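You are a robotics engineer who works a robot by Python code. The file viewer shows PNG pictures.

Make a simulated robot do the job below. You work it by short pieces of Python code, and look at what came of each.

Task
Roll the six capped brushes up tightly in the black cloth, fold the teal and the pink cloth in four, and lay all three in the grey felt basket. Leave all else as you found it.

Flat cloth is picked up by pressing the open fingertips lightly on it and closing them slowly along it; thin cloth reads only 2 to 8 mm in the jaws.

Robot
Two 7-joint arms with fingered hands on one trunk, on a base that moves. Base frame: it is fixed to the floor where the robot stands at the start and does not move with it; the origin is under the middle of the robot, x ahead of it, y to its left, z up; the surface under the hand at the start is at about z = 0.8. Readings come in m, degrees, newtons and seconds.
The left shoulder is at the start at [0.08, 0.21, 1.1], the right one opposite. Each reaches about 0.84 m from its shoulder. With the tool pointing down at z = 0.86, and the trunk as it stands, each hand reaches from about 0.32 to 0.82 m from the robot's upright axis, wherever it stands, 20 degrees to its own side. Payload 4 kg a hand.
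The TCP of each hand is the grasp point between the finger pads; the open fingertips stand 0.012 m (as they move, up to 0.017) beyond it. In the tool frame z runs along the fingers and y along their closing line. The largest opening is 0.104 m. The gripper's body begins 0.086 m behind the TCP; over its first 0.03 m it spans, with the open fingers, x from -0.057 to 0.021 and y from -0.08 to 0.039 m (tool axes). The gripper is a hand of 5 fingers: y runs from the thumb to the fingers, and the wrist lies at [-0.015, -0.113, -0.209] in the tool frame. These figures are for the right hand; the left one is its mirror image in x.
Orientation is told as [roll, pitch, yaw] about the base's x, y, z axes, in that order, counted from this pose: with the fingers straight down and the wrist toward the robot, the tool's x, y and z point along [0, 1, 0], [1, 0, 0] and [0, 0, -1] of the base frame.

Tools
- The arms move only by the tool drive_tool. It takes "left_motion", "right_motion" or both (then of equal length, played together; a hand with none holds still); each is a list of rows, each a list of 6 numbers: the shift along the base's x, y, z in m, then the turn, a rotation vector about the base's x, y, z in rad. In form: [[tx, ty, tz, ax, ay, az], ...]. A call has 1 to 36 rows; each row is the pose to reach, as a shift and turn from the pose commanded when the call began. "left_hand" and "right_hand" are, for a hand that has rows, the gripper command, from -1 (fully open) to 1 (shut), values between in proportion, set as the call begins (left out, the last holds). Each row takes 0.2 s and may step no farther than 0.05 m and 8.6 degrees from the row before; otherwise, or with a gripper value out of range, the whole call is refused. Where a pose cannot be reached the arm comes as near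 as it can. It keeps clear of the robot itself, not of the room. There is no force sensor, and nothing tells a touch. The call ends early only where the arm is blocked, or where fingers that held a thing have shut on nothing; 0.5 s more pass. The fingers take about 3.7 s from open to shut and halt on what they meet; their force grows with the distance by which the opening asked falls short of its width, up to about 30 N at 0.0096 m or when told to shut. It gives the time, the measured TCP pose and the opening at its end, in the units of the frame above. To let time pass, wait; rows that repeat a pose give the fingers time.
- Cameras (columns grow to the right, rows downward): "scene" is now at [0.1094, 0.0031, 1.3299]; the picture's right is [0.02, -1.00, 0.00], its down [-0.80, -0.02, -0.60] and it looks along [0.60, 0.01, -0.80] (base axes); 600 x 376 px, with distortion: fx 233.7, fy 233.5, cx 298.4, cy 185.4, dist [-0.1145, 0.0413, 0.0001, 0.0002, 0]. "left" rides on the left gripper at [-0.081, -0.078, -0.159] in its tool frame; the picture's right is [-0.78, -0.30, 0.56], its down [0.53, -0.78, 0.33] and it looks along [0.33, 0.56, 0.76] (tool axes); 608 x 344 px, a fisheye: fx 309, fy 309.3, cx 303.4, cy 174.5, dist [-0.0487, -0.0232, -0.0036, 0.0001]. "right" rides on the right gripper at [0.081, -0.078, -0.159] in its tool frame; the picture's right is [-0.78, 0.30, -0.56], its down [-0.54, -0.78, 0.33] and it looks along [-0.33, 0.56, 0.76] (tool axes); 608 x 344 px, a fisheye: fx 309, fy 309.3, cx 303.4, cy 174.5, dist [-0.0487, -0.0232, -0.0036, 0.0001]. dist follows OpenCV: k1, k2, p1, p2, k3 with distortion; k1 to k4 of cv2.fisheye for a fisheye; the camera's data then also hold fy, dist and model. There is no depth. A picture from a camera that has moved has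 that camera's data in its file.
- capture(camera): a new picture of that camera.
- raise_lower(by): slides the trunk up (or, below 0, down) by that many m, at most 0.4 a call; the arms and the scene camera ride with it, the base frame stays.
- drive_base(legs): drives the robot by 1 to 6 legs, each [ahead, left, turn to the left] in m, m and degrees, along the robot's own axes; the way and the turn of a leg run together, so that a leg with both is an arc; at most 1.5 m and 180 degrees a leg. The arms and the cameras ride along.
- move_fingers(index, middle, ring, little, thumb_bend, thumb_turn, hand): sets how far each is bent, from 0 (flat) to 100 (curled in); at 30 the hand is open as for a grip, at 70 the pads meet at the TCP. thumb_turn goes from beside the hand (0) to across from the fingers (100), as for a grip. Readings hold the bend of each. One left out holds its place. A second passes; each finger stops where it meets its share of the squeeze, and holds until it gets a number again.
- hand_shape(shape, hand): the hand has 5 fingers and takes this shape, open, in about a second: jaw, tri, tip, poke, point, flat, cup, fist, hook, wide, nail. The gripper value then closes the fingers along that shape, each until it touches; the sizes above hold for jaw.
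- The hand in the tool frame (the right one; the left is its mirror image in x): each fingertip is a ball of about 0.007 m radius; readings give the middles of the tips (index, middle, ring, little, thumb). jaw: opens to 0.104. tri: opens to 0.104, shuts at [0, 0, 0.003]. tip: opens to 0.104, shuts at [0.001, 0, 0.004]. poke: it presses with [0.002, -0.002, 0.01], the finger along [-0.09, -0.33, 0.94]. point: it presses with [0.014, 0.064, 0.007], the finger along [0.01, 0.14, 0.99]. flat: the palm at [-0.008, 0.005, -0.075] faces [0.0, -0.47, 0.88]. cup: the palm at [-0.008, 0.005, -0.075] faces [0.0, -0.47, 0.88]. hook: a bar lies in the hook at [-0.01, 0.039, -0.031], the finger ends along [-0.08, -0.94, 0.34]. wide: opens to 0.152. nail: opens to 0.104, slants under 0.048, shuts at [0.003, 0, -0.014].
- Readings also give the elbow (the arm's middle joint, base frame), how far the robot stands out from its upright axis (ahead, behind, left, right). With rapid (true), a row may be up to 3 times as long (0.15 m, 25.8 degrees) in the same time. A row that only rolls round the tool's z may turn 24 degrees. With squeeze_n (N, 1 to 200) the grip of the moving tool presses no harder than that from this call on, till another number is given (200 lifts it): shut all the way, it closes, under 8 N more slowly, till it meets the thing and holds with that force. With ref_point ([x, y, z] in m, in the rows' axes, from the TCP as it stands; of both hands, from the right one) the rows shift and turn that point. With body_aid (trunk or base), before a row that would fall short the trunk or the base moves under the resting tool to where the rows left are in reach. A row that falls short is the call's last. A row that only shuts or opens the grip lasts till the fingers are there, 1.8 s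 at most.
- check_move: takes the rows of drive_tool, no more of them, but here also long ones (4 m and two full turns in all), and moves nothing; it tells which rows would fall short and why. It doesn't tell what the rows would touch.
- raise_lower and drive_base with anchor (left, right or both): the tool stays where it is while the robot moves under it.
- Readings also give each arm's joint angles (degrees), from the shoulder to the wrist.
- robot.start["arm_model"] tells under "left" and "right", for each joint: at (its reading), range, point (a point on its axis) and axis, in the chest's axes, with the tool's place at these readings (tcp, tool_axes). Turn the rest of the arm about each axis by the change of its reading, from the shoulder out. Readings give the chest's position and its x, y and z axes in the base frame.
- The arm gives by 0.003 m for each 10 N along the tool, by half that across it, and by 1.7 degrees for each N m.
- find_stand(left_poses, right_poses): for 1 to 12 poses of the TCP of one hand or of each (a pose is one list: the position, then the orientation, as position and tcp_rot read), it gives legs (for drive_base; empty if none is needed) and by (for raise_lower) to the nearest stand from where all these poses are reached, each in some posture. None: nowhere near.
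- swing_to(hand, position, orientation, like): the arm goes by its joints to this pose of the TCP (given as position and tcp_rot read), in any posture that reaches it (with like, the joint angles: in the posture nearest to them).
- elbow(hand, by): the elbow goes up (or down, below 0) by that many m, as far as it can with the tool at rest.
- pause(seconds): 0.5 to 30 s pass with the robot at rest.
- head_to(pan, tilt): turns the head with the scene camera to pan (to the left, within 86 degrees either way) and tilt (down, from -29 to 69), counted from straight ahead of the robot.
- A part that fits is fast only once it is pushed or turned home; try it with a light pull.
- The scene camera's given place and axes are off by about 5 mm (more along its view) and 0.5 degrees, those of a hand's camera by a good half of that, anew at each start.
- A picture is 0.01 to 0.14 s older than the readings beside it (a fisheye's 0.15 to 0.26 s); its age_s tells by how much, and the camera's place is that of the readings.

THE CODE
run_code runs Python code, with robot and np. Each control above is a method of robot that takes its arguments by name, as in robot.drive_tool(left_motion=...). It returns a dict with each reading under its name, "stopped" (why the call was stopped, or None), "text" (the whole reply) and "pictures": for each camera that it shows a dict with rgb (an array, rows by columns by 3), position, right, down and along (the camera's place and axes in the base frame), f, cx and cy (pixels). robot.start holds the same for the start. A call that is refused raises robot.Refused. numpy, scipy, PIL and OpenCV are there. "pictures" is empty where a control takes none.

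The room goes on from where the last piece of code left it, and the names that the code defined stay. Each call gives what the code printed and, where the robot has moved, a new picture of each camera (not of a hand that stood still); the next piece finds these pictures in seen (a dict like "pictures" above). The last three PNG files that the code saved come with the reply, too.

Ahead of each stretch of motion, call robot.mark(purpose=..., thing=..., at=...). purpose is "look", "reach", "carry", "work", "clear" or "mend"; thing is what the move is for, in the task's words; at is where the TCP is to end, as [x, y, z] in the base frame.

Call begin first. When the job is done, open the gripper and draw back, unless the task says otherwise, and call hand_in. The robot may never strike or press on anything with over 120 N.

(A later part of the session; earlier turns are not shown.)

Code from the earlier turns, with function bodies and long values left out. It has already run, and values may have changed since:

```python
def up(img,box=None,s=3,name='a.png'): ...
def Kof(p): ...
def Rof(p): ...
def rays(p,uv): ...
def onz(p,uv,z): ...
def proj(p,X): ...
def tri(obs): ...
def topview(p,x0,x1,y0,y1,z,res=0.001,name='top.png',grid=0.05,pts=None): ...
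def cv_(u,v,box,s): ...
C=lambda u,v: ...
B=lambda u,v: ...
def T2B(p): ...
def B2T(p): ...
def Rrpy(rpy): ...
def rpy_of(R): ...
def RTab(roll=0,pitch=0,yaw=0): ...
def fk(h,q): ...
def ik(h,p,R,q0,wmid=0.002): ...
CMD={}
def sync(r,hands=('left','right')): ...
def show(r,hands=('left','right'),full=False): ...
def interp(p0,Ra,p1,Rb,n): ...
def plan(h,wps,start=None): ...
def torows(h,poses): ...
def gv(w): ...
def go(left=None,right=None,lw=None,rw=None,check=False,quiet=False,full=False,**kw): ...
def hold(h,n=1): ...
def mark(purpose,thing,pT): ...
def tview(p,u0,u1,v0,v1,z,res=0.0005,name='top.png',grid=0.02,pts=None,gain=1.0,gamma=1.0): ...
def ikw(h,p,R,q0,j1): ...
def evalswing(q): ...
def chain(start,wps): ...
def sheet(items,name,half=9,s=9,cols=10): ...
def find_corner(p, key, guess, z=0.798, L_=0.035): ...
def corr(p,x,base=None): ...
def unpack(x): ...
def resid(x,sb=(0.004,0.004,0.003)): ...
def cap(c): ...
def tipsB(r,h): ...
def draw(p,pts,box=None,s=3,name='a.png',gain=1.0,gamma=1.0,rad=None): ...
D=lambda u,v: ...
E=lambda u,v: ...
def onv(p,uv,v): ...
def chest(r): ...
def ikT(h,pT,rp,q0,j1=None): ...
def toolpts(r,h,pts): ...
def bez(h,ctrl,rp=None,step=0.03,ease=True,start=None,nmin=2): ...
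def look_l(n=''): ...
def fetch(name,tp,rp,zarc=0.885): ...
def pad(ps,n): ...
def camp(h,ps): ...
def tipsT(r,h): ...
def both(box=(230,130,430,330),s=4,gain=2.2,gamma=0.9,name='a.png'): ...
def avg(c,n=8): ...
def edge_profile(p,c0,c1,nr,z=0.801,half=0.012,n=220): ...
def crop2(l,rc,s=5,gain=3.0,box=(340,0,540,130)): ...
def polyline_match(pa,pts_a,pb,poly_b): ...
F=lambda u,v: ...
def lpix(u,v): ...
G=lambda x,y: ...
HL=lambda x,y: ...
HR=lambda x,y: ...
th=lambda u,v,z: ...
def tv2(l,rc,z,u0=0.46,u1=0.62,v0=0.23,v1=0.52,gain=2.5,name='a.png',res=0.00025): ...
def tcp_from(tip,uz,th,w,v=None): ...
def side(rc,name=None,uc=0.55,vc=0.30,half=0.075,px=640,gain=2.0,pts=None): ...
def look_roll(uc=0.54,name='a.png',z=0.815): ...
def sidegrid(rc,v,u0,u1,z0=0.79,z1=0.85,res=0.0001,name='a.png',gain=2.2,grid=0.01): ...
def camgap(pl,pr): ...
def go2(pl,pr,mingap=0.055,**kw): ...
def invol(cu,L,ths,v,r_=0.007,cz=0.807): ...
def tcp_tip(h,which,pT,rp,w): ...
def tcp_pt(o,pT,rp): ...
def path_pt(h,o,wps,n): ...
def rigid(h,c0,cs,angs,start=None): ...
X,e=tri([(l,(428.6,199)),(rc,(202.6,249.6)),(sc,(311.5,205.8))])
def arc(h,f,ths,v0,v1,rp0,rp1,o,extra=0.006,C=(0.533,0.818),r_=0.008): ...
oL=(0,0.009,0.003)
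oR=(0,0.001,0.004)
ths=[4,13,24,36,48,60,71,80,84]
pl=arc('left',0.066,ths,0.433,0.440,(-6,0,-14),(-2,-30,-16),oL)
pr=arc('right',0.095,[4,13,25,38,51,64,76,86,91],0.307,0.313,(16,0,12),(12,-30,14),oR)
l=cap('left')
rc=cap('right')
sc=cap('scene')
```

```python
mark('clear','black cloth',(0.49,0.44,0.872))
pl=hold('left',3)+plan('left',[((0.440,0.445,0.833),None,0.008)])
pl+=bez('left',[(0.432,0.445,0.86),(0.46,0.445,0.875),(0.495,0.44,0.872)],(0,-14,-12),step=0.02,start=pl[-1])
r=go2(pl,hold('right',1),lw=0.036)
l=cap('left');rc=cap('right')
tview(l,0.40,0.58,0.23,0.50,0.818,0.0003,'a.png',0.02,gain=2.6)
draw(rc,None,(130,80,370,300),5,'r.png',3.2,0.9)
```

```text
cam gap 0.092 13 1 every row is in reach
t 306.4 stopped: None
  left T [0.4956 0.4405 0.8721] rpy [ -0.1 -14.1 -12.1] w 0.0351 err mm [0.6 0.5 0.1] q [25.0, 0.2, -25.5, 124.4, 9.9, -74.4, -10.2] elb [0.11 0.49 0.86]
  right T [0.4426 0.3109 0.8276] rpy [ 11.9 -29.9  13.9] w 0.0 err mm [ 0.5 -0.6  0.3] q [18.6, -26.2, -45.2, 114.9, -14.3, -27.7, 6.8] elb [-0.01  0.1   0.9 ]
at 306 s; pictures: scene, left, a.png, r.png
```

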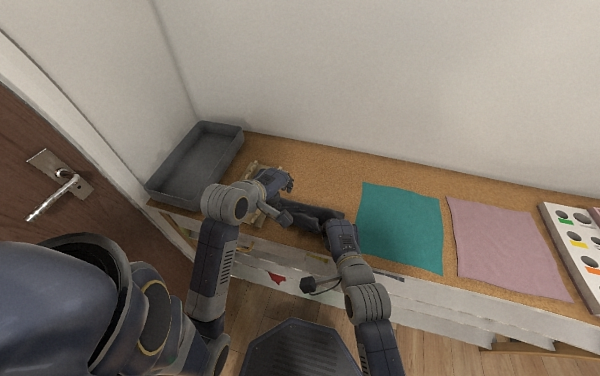

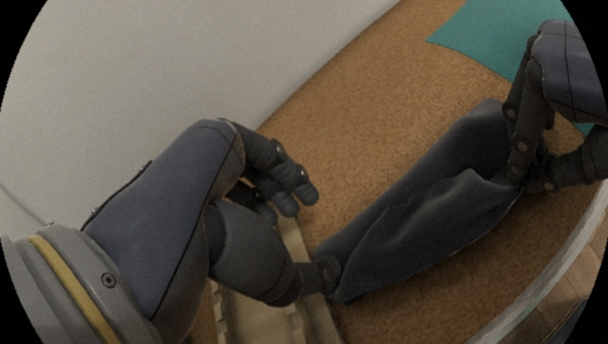

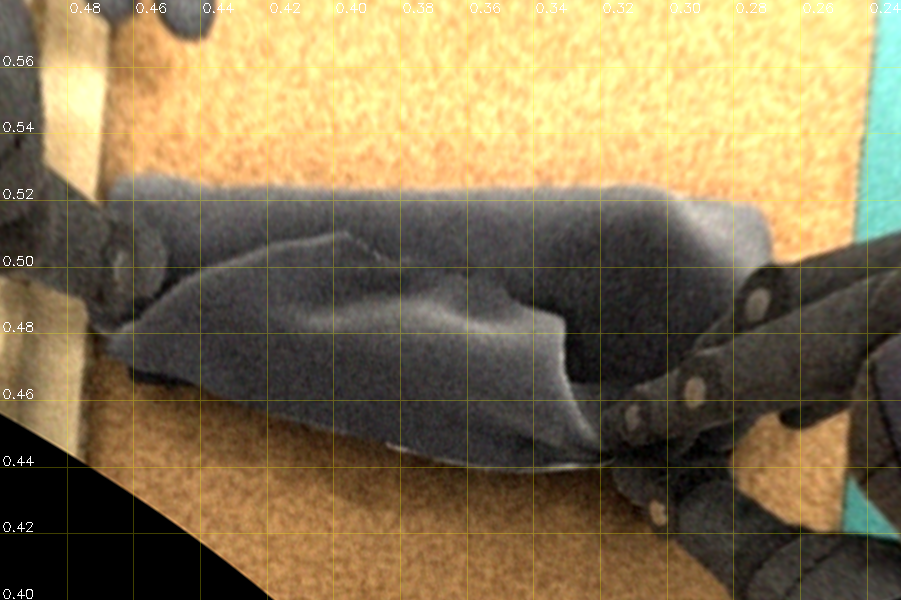

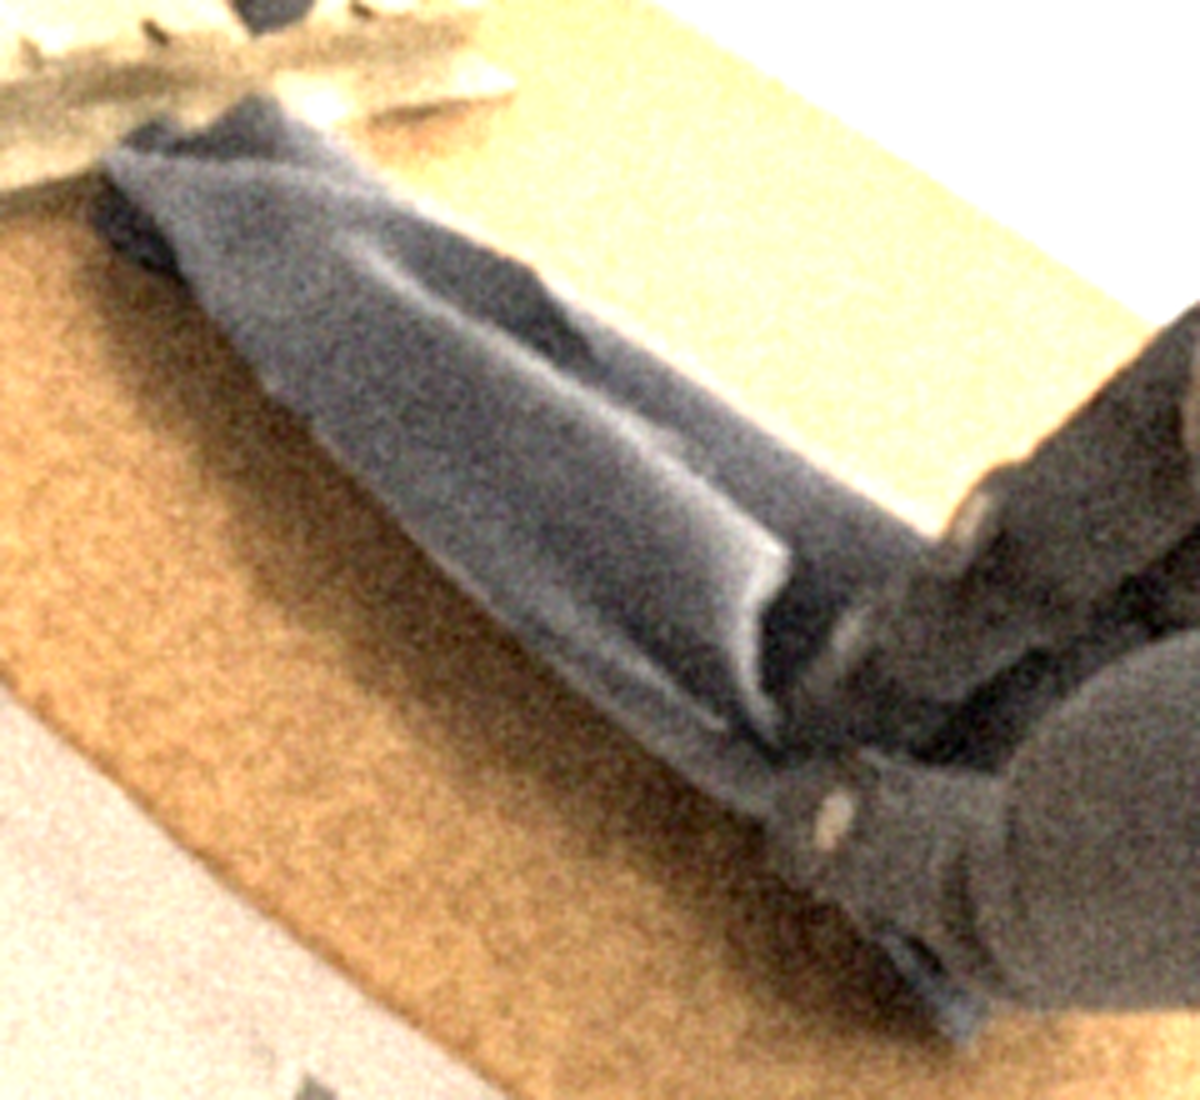

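```python
def tp(p,u1,v1,res,z,px): return proj(p,T2B((u1-px[1]*res,v1-px[0]*res,z)))[0]
for px,b in [((345,233),(236,133)),((563,315),(287.6,191)),((105,345),(151,111.5)),((387,443),(184,158))]:
    a=tp(l,0.58,0.50,0.0003,0.818,px)
    X,e=tri([(l,a),(rc,b)]);print(a.round(1),B2T(X),np.round(e,4))
draw(l,None,(290,80,590,320),5,'l.png',3.0,0.9)
sc=cap('scene');draw(sc,None,(240,170,370,260),10,'c.png',2.0,0.9)
print(B2T(l['position']))
```

```text
[386.5 208.2] [0.4999 0.3969 0.8304] [0.0013 0.0013]
[468.6 166.7] [0.4804 0.3349 0.8245] [0.0019 0.0019]
[332.8 300.3] [0.4791 0.472  0.8122] [0.0012 0.0012]
[448.2 254.7] [0.4348 0.3913 0.8322] [0.0093 0.0093]
[0.3695 0.3861 1.0051]
at 306 s; pictures: l.png, c.png
```

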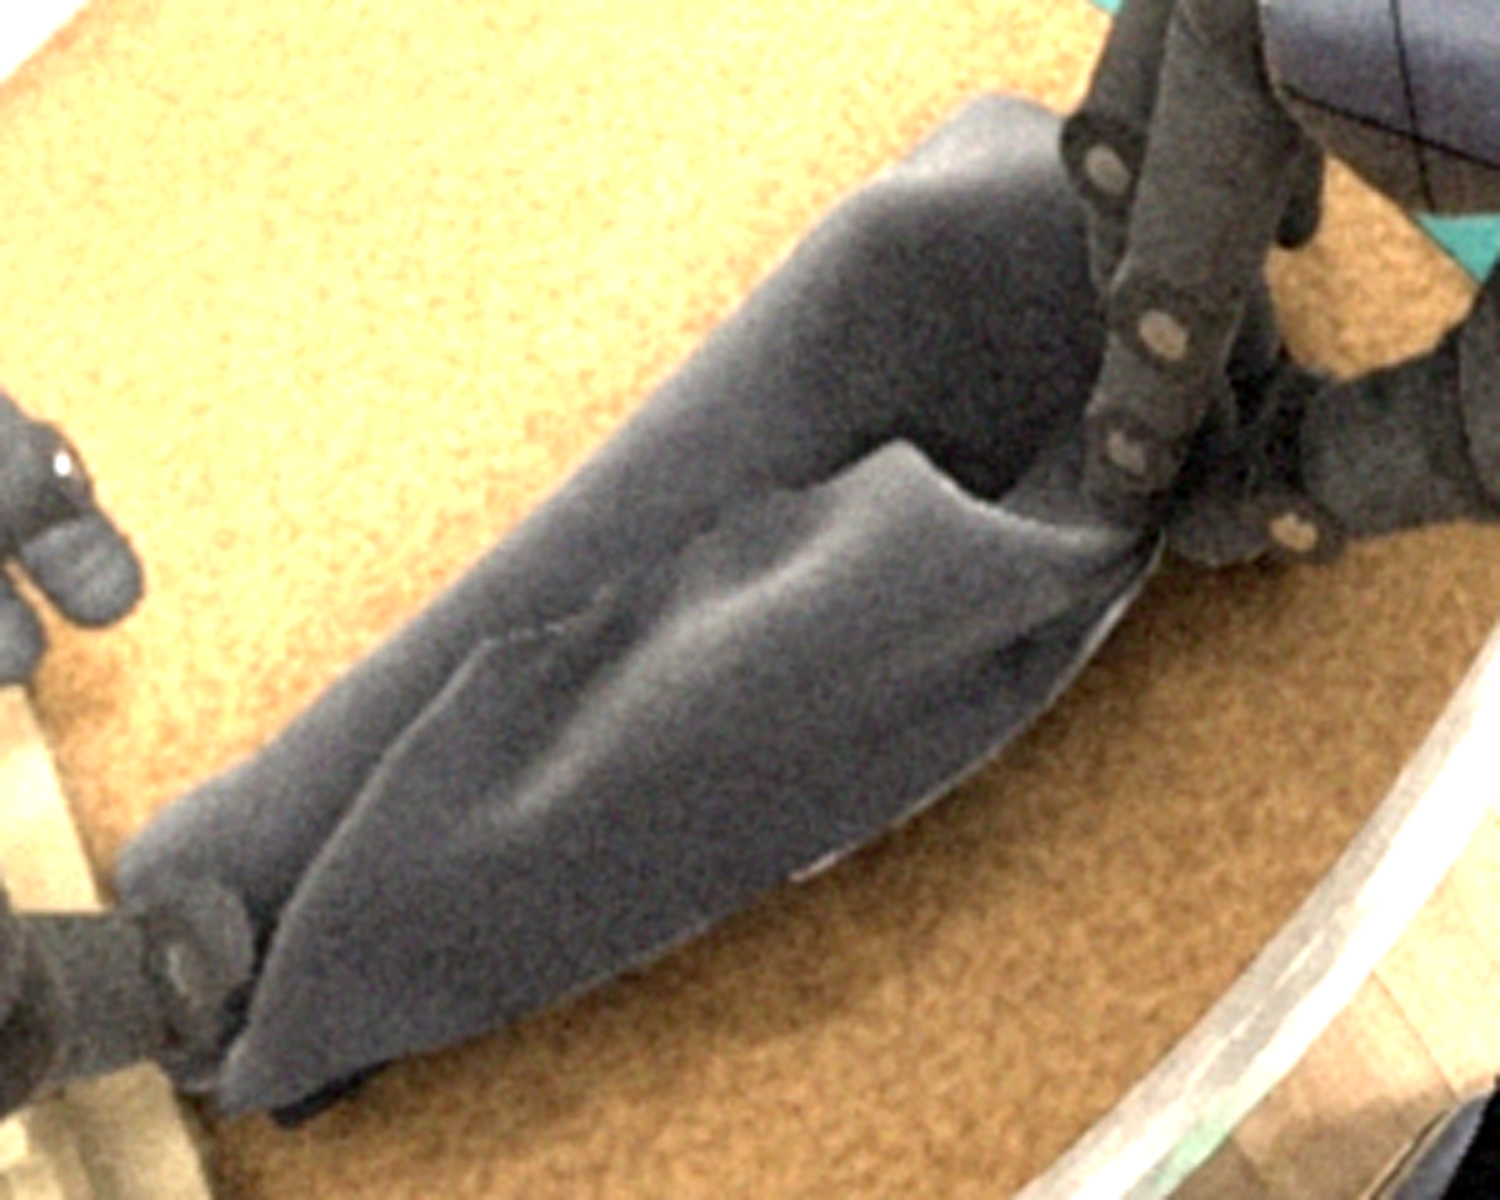

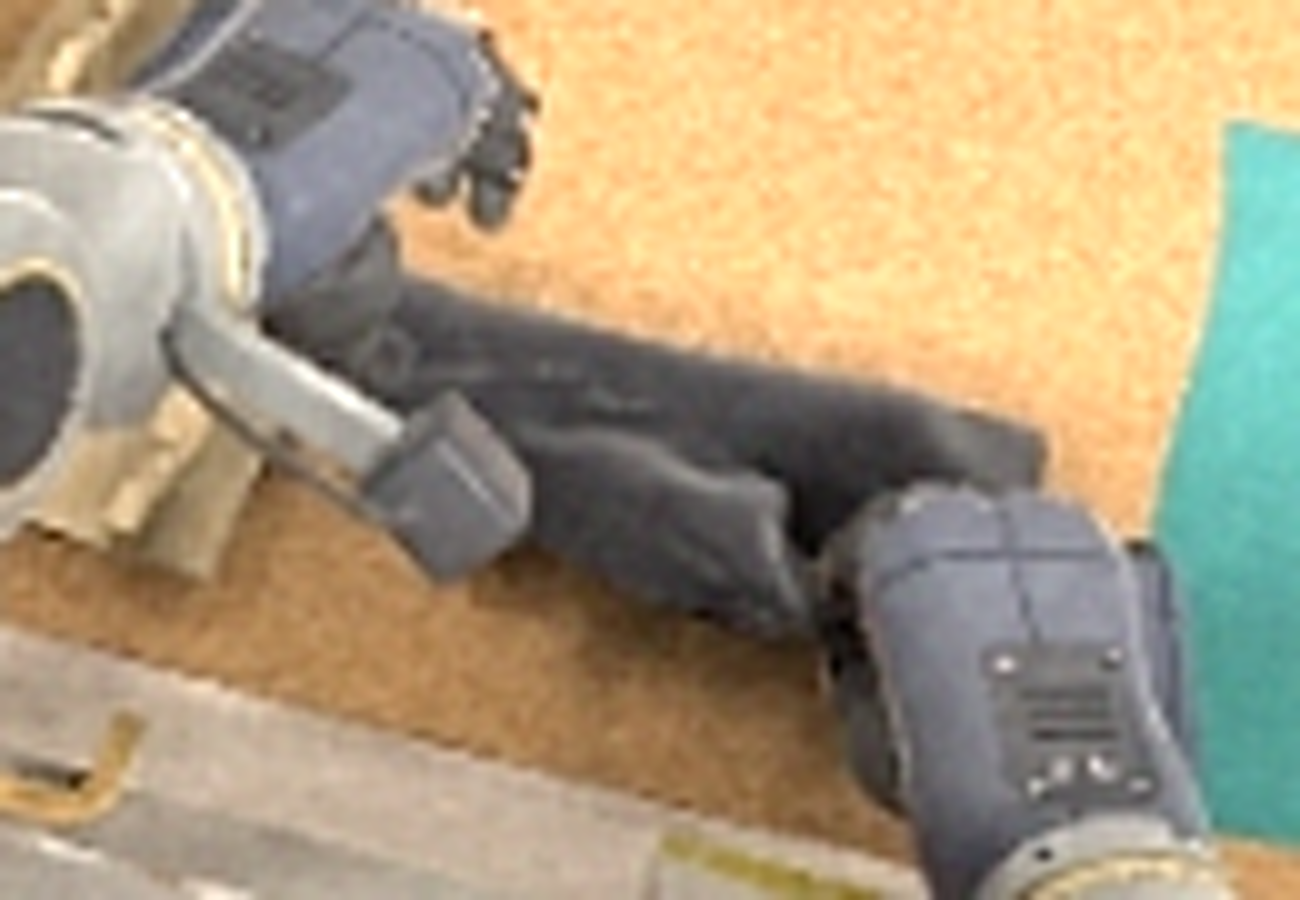

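```python
mark('work','black cloth',(0.40,0.305,0.815))
pr=plan('right',[((0.445,0.311,0.8155),(5,-14,8),0.006)])
pr+=plan('right',[((0.436,0.309,0.8148),(4,-13,8),0.0045),((0.400,0.303,0.8148),None,0.012)],start=pr[-1])
pr+=bez('right',[(0.388,0.30,0.83),(0.41,0.30,0.868),(0.46,0.30,0.868)],(8,-16,14),step=0.028,start=pr[-1])
print(camgap(hold('left',1),pr));c=go(right=pr,check=True)
```

```text
0.06920295019607686
15 rows every row is in reach
right fingertips at the last pose, as now bent (base frame): [[0.502, 0.245, 0.866], [0.498, 0.229, 0.862], [0.499, 0.214, 0.864], [0.499, 0.196, 0.874], [0.49, 0.24, 0.863]]
at 306 s; pictures: scene
```

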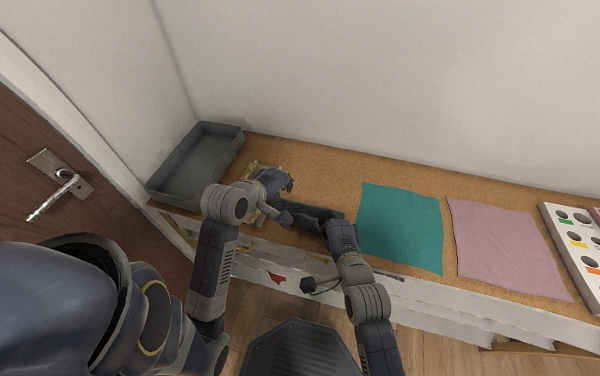

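```python
pr=plan('right',[((0.438,0.310,0.8165),(5,-14,8),0.004)])
pr+=plan('right',[((0.431,0.309,0.8148),(4,-13,8),0.008),((0.398,0.303,0.8148),None,0.012)],start=pr[-1])
pr+=bez('right',[(0.388,0.30,0.83),(0.41,0.295,0.868),(0.46,0.295,0.868)],(8,-16,14),step=0.028,start=pr[-1])
print(camgap(hold('left',1),pr))
r=go(right=pr,rw=0.018)
l=cap('left');rc=cap('right')
tview(l,0.38,0.56,0.23,0.50,0.815,0.0003,'a.png',0.02,gain=2.6)
tview(rc,0.38,0.56,0.23,0.50,0.815,0.0003,'b.png',0.02,gain=2.6)
```

```text
0.07341252249560296
t 309.2 stopped: None
  right T [0.4607 0.2942 0.8679] rpy [  7.8 -16.2  14. ] w 0.0183 err mm [ 0.7 -0.8 -0.1] q [59.9, -13.5, -90.1, 120.5, -16.5, -65.8, 10.3] elb [0.07 0.12 0.87]
at 309 s; pictures: scene, right, a.png, b.png
```

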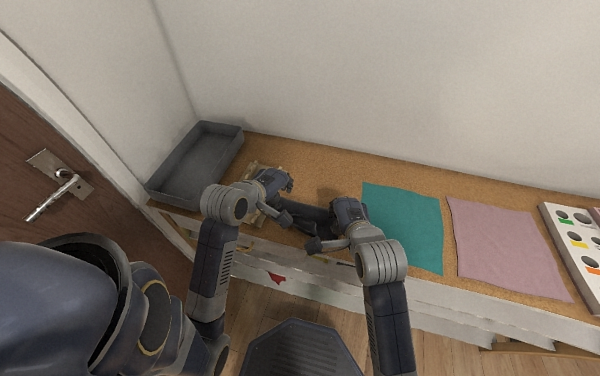

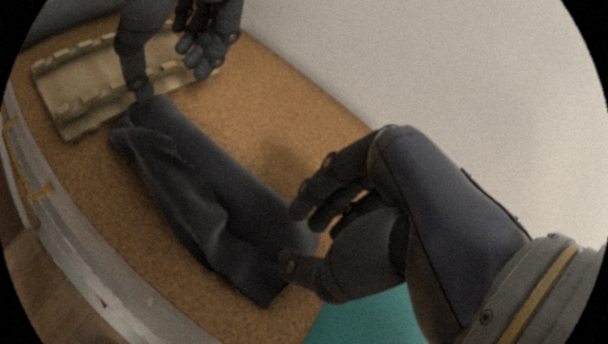

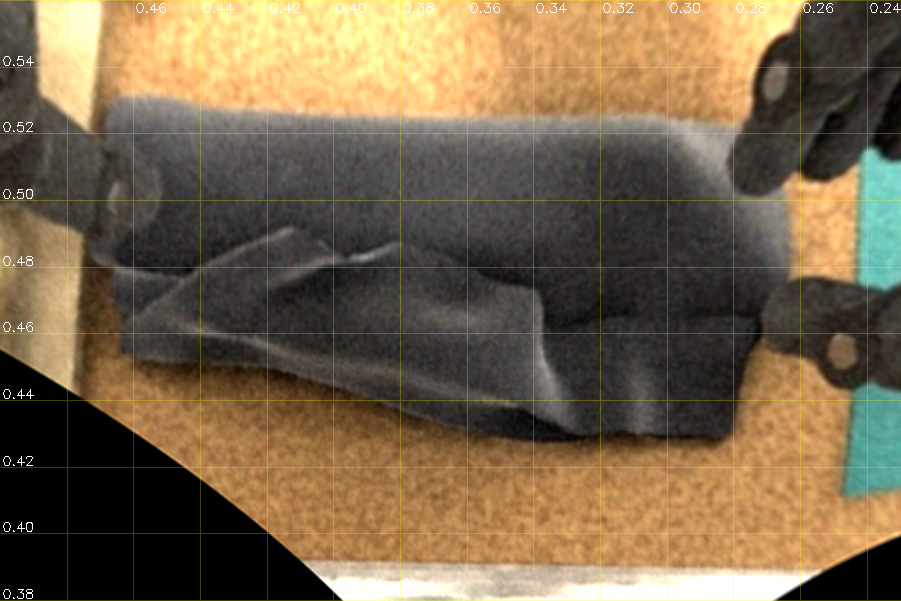

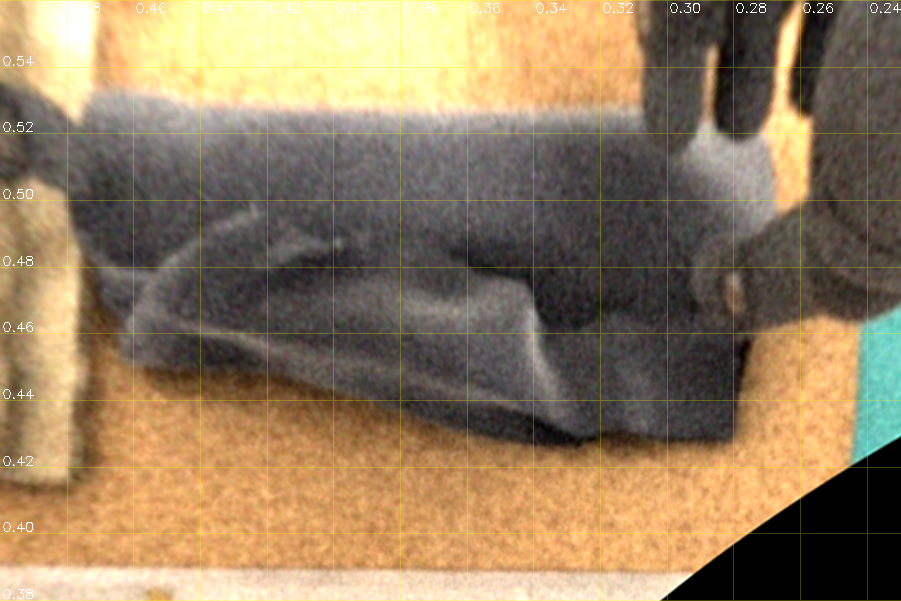

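```python
for pa,pb in [((540,290),(530,283)),((290,229),(258,207)),((733,437),(733,440)),((122,352),(122,360)),((400,243),(400,240)),((577,432),(582,440))]:
    a=tp(l,0.56,0.50,0.0003,0.815,pa);b=tp(rc,0.56,0.50,0.0003,0.815,pb)
    X,e=tri([(l,a),(rc,b)]);print(a.round(1),b.round(1),B2T(X),np.round(e,4))
draw(l,None,(290,80,590,320),5,'l.png',3.0,0.9);draw(rc,None,(90,80,340,320),5,'r.png',3.0,0.9)
print(B2T(l['position']),B2T(rc['position']))
```

```text
[473.6 183.6] [229.3 215. ] [0.4681 0.3403 0.8239] [0.0001 0.0001]
[383.5 239.3] [172.8 138.1] [0.4749 0.4094 0.8406] [0.0002 0.0002]
[560.7 161.3] [265.  309.1] [0.429  0.2796 0.8137] [0.0003 0.0003]
[351.9 319.3] [106.5 132.8] [0.4546 0.4648 0.8125] [0.001 0.001]
[420.5 212.6] [201.2 174.9] [0.4869 0.3799 0.8158] [0.0003 0.0003]
[523.4 208.9] [212.  269.7] [0.432  0.3252 0.8083] [0.0006 0.0006]
[0.3686 0.3866 1.0046] [0.3294 0.3246 1.0041]
at 309 s; pictures: l.png, r.png
```

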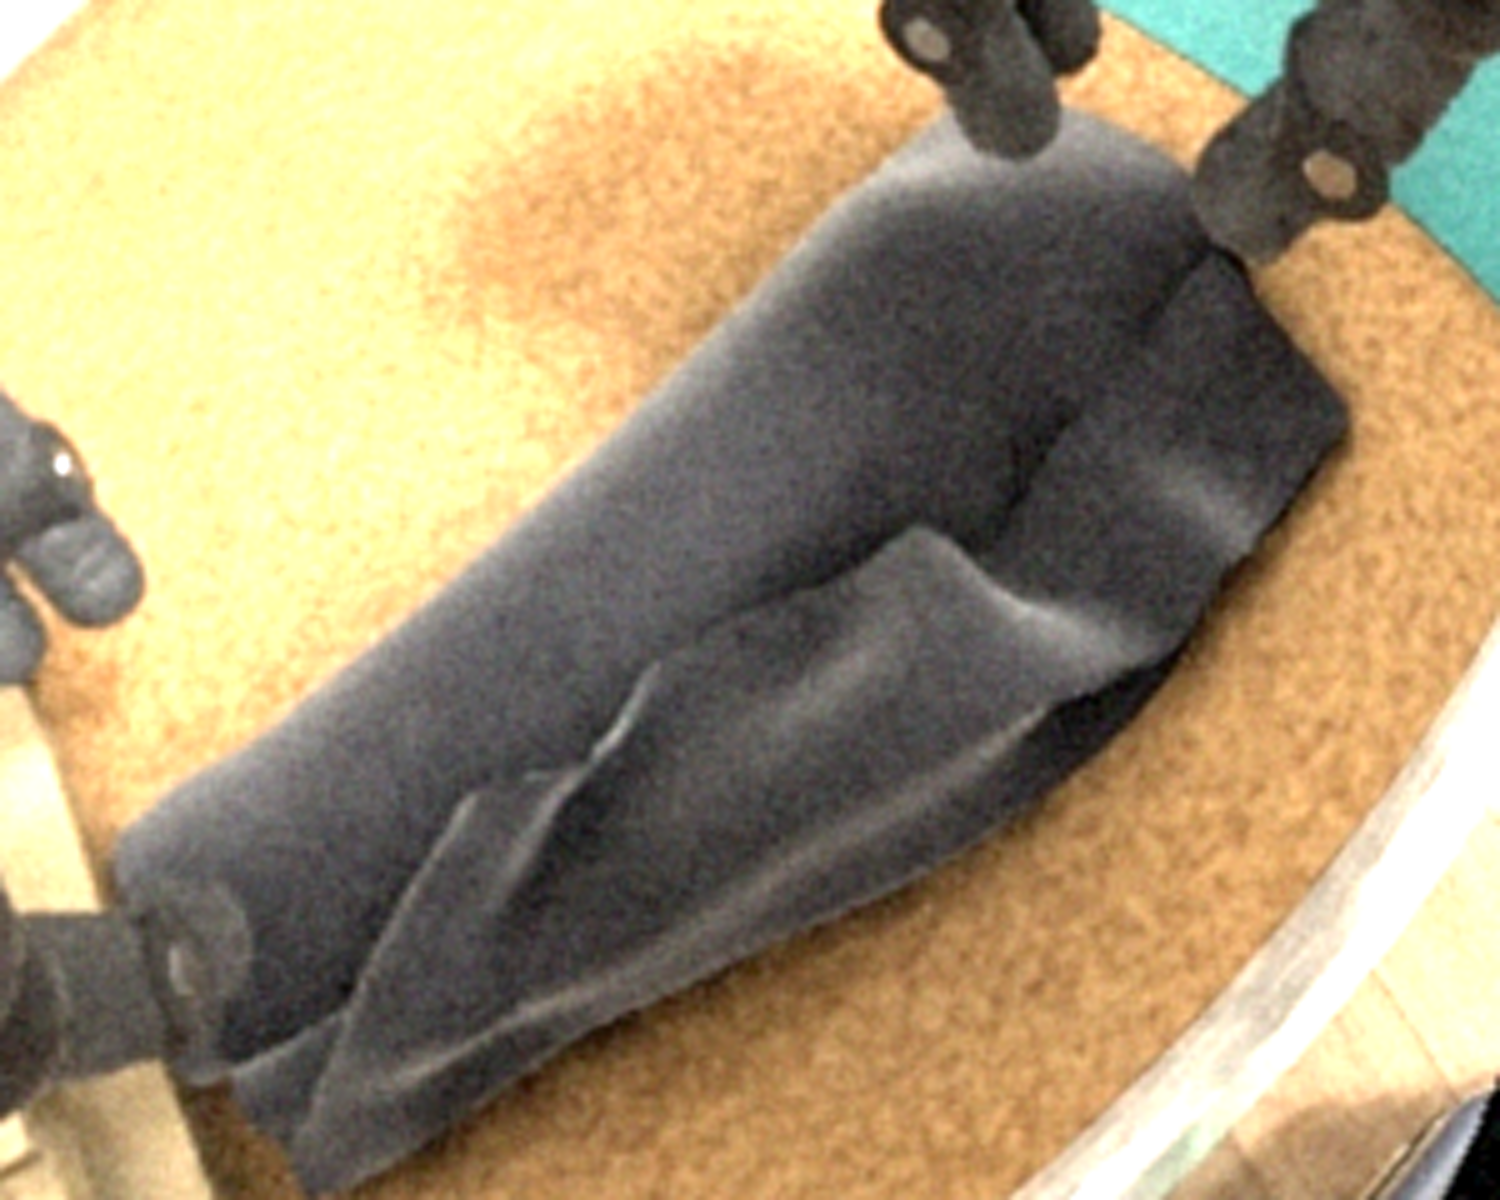

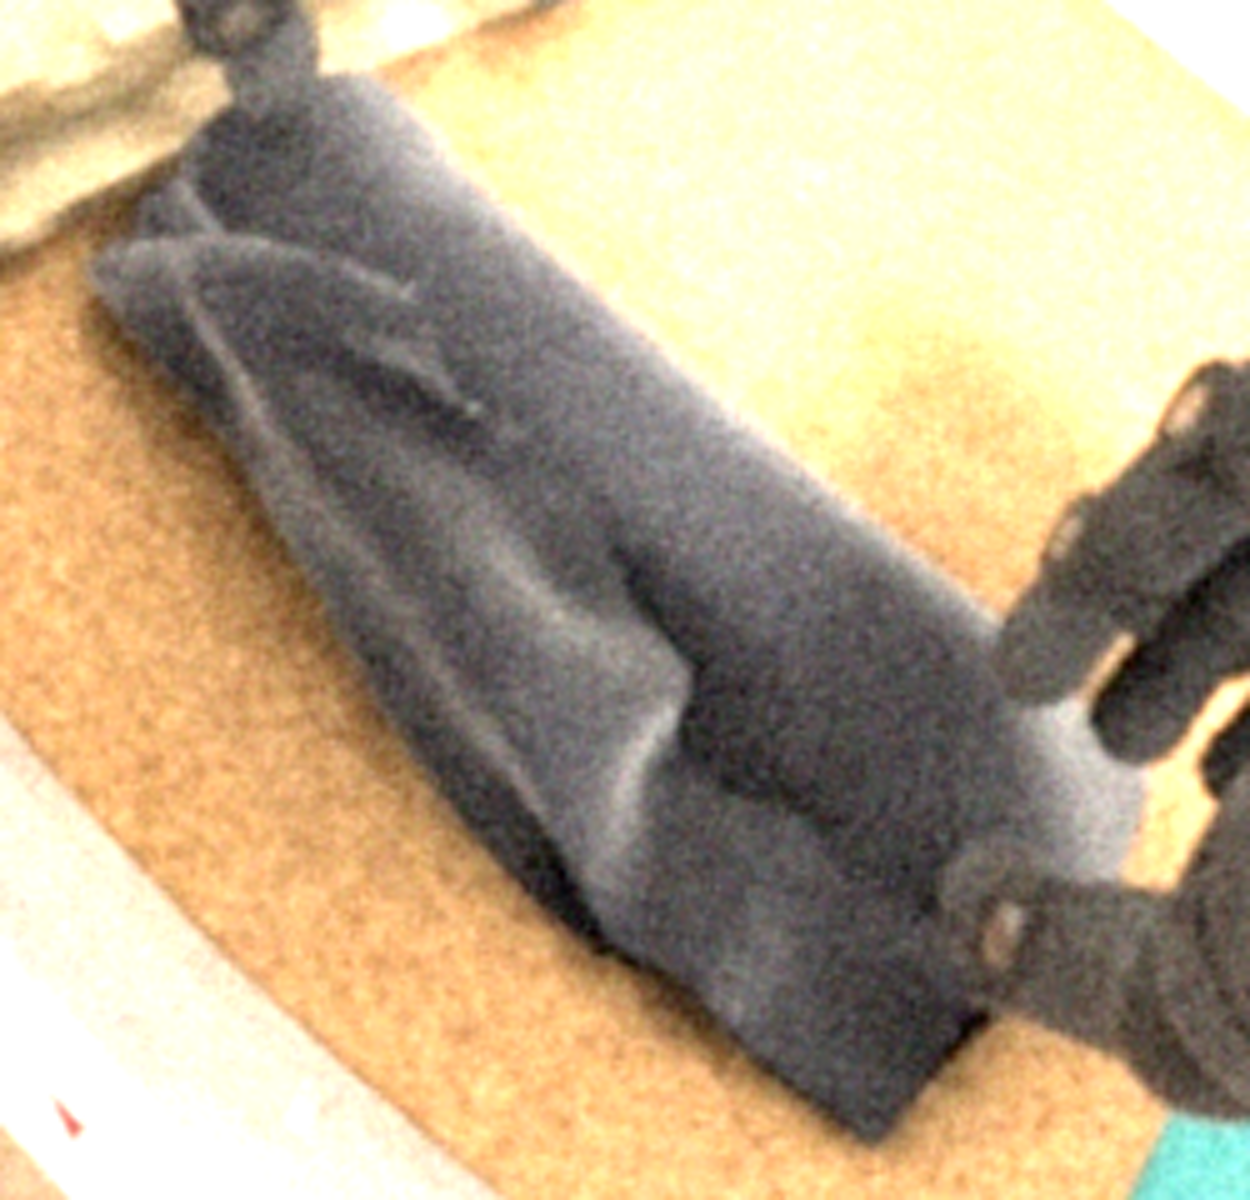

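```python
mark('reach','black cloth',(0.470,0.413,0.833))
pr=bez('right',[(0.48,0.24,0.885),(0.52,0.17,0.878)],(0,-40,66),step=0.035,nmin=7)
pl=hold('left',1)+bez('left',[(0.48,0.425,0.872),(0.470,0.413,0.86),(0.470,0.413,0.8335)],(0,-13,-8),step=0.016,nmin=6)
r=go2(pl,pr,lw=0.045,rw=0.04,full=True)
print(tipsT(r,'left'))
l=cap('left');rc=cap('right');print(B2T(rc['position']))
draw(l,None,(240,120,500,344),5,'l.png',3.0,0.9)
side(rc,'r.png',0.485,0.30,0.075,1000,2.6)
```

```text
cam gap 0.089 7 9 every row is in reach
t 311.8 stopped: None
  left T [0.4706 0.4132 0.8331] rpy [ -0.1 -13.   -8. ] w 0.0431 err mm [ 0.6  0.2 -0.4] q [20.8, -11.0, -28.9, 124.3, -3.0, -64.5, -3.3] elb [0.05 0.47 0.87]
    tips [[-0.0061, 0.0291, 0.0042], [0.0106, 0.0294, 0.0038], [0.0274, 0.03, -0.001], [0.0417, 0.0323, -0.012], [0.0001, -0.0315, 0.0029]] [52.0, 53.0, 53.0, 53.0, 53.0, 100.0]
  right T [0.5205 0.1689 0.8779] rpy [ -0.4 -40.2  65.9] w 0.039 err mm [ 0.5 -1.1 -0.1] q [53.1, 16.3, -41.3, 92.9, 84.6, -79.4, -72.1] elb [0.16 0.   0.87]
    tips [[0.0066, 0.0271, 0.0036], [-0.0116, 0.0271, 0.0038], [-0.0285, 0.0269, 0.0004], [-0.0425, 0.0285, -0.0127], [0.0003, -0.028, 0.0037]] [55.0, 55.0, 55.0, 55.0, 56.0, 100.0]
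[[0.4988 0.4031 0.8356]
 [0.5013 0.4196 0.836 ]
 [0.5032 0.4363 0.8408]
 [0.5049 0.4505 0.852 ]
 [0.4409 0.4175 0.8232]]
[0.3795 0.0578 0.9451]
at 312 s; pictures: scene, right, left, l.png, r.png
```

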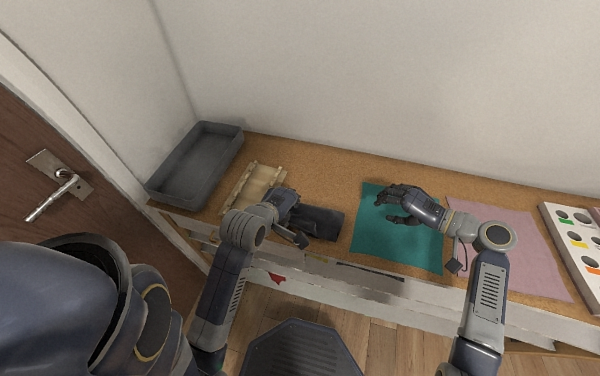

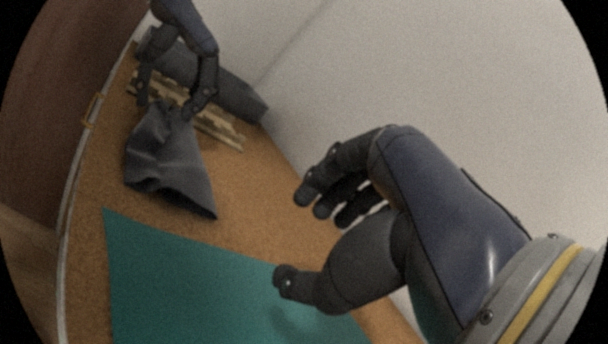

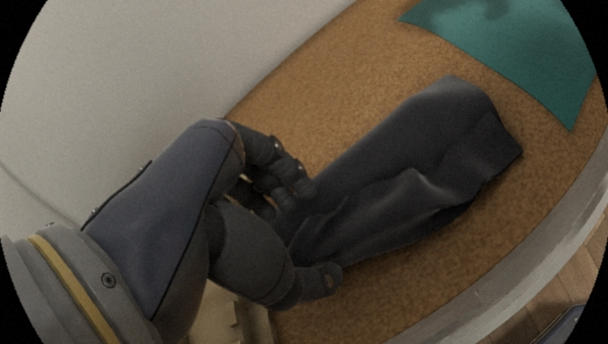

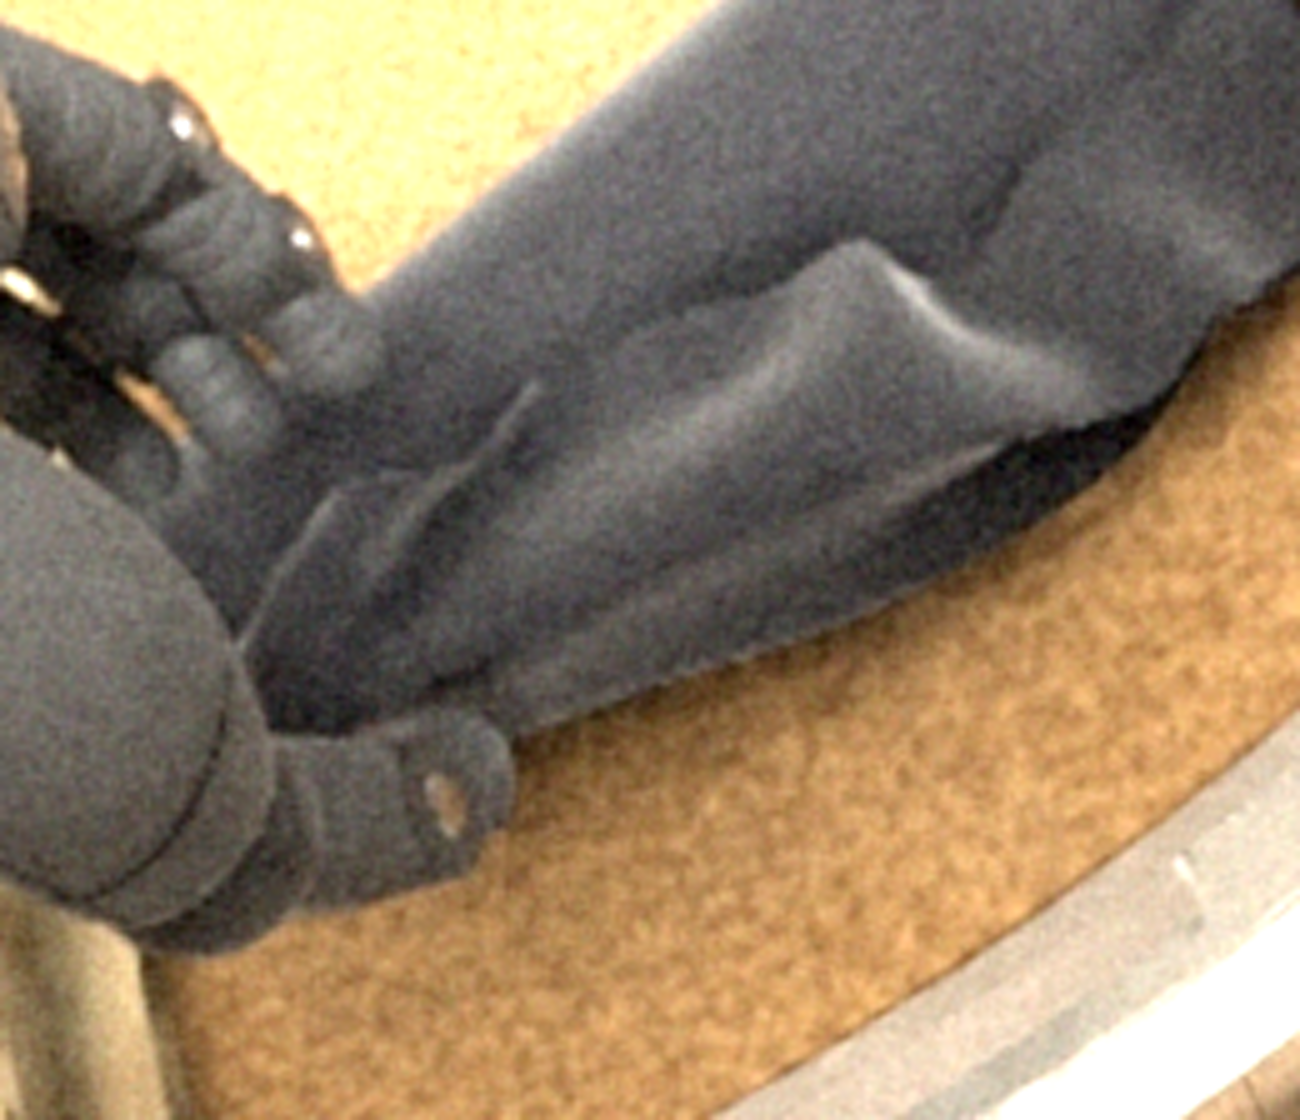

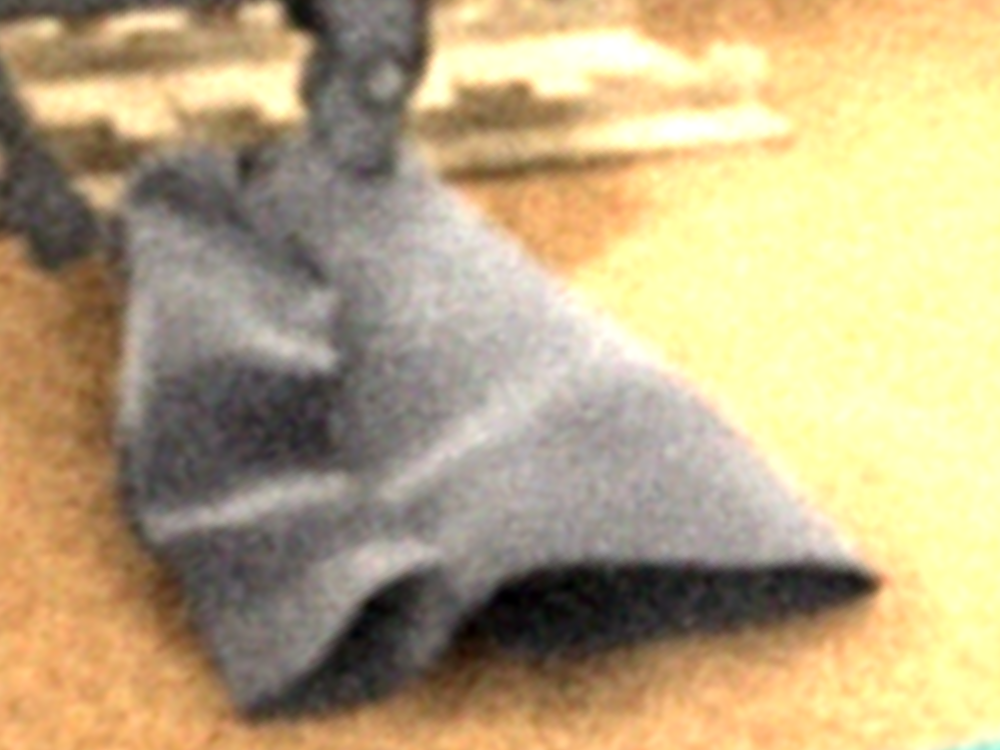

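```python
pts=[]
for px in [(306.5,217.5),(347,196.5),(412,168)]:
    for z in (0.815,0.82,0.825,0.83,0.835):
        X=onz(l,[px],z)[0];pts.append(X);print(px,B2T(X))
pts+=list(tipsB(r,'left')[[0,1,4]])
side(rc,'r.png',0.475,0.38,0.05,1100,2.4,pts=pts)
```

```text
(306.5, 217.5) [0.4978 0.4177 0.815 ]
(306.5, 217.5) [0.493  0.4155 0.82  ]
(306.5, 217.5) [0.4882 0.4133 0.825 ]
(306.5, 217.5) [0.4834 0.411  0.83  ]
(306.5, 217.5) [0.4786 0.4088 0.835 ]
(347, 196.5) [0.4891 0.3842 0.815 ]
(347, 196.5) [0.4846 0.3831 0.82  ]
(347, 196.5) [0.4801 0.382  0.825 ]
(347, 196.5) [0.4756 0.3808 0.83  ]
(347, 196.5) [0.4711 0.3797 0.835 ]
(412, 168) [0.4723 0.3387 0.815 ]
(412, 168) [0.4683 0.3391 0.82  ]
(412, 168) [0.4644 0.3394 0.825 ]
(412, 168) [0.4604 0.3398 0.83  ]
(412, 168) [0.4564 0.3401 0.835 ]
at 312 s; pictures: r.png
```

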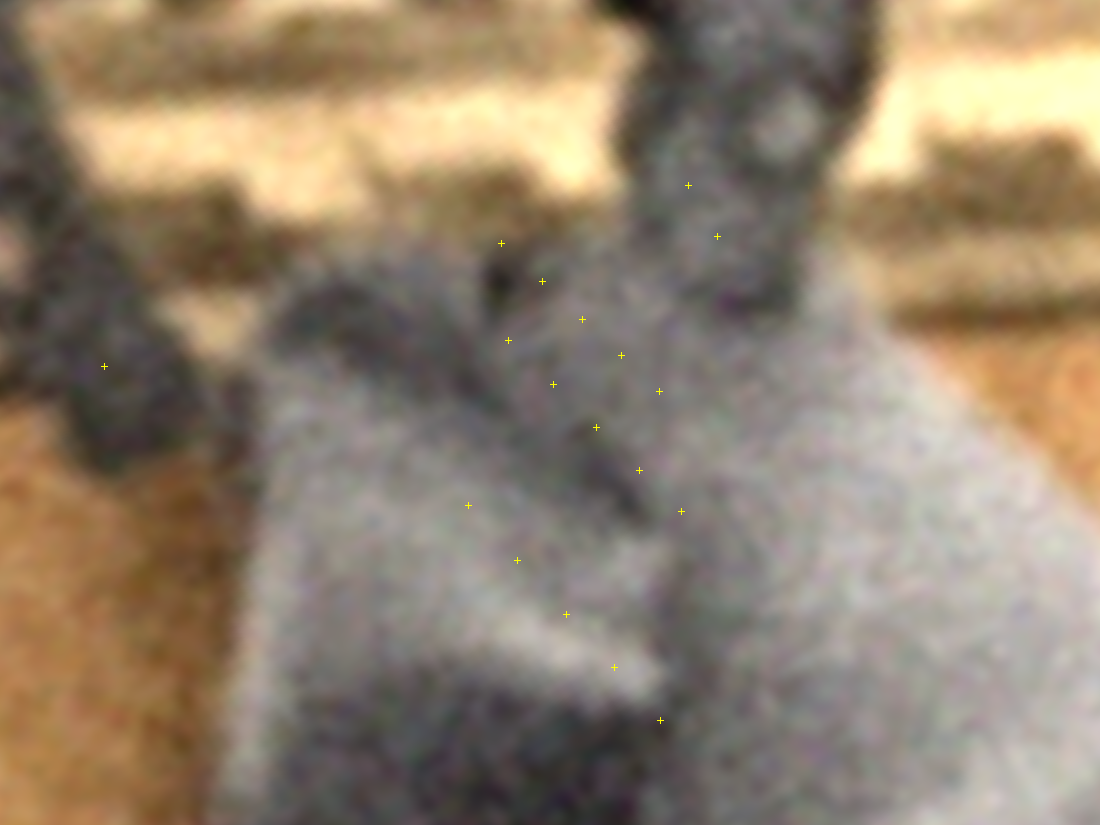

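```python
mark('work','black cloth',(0.451,0.415,0.83))
pl=plan('left',[((0.465,0.4135,0.830),None,0.0035),((0.451,0.415,0.830),None,0.0028)])
pl+=[pl[-1]]*2
r=go(left=pl,lw=0.0,squeeze_n=12,full=True)
l=cap('left');rc=cap('right')
draw(l,None,(240,120,500,344),5,'l.png',3.0,0.9)
side(rc,'r.png',0.475,0.33,0.07,1000,2.4)
```

```text
t 314.1 stopped: None
  left T [0.4518 0.4154 0.8299] rpy [ -0.1 -13.   -8. ] w 0.0 err mm [ 0.8  0.4 -0.1] q [20.5, -16.4, -27.2, 126.9, -3.0, -62.2, -6.0] elb [0.03 0.46 0.88]
    tips [[-0.0059, 0.0037, 0.0046], [0.0106, 0.0035, 0.0035], [0.0278, 0.0002, 0.0013], [0.0427, 0.0016, -0.0112], [0.0009, -0.0096, 0.0038]] [69.0, 71.0, 72.0, 72.0, 70.0, 100.0]
at 314 s; pictures: scene, left, l.png, r.png
```

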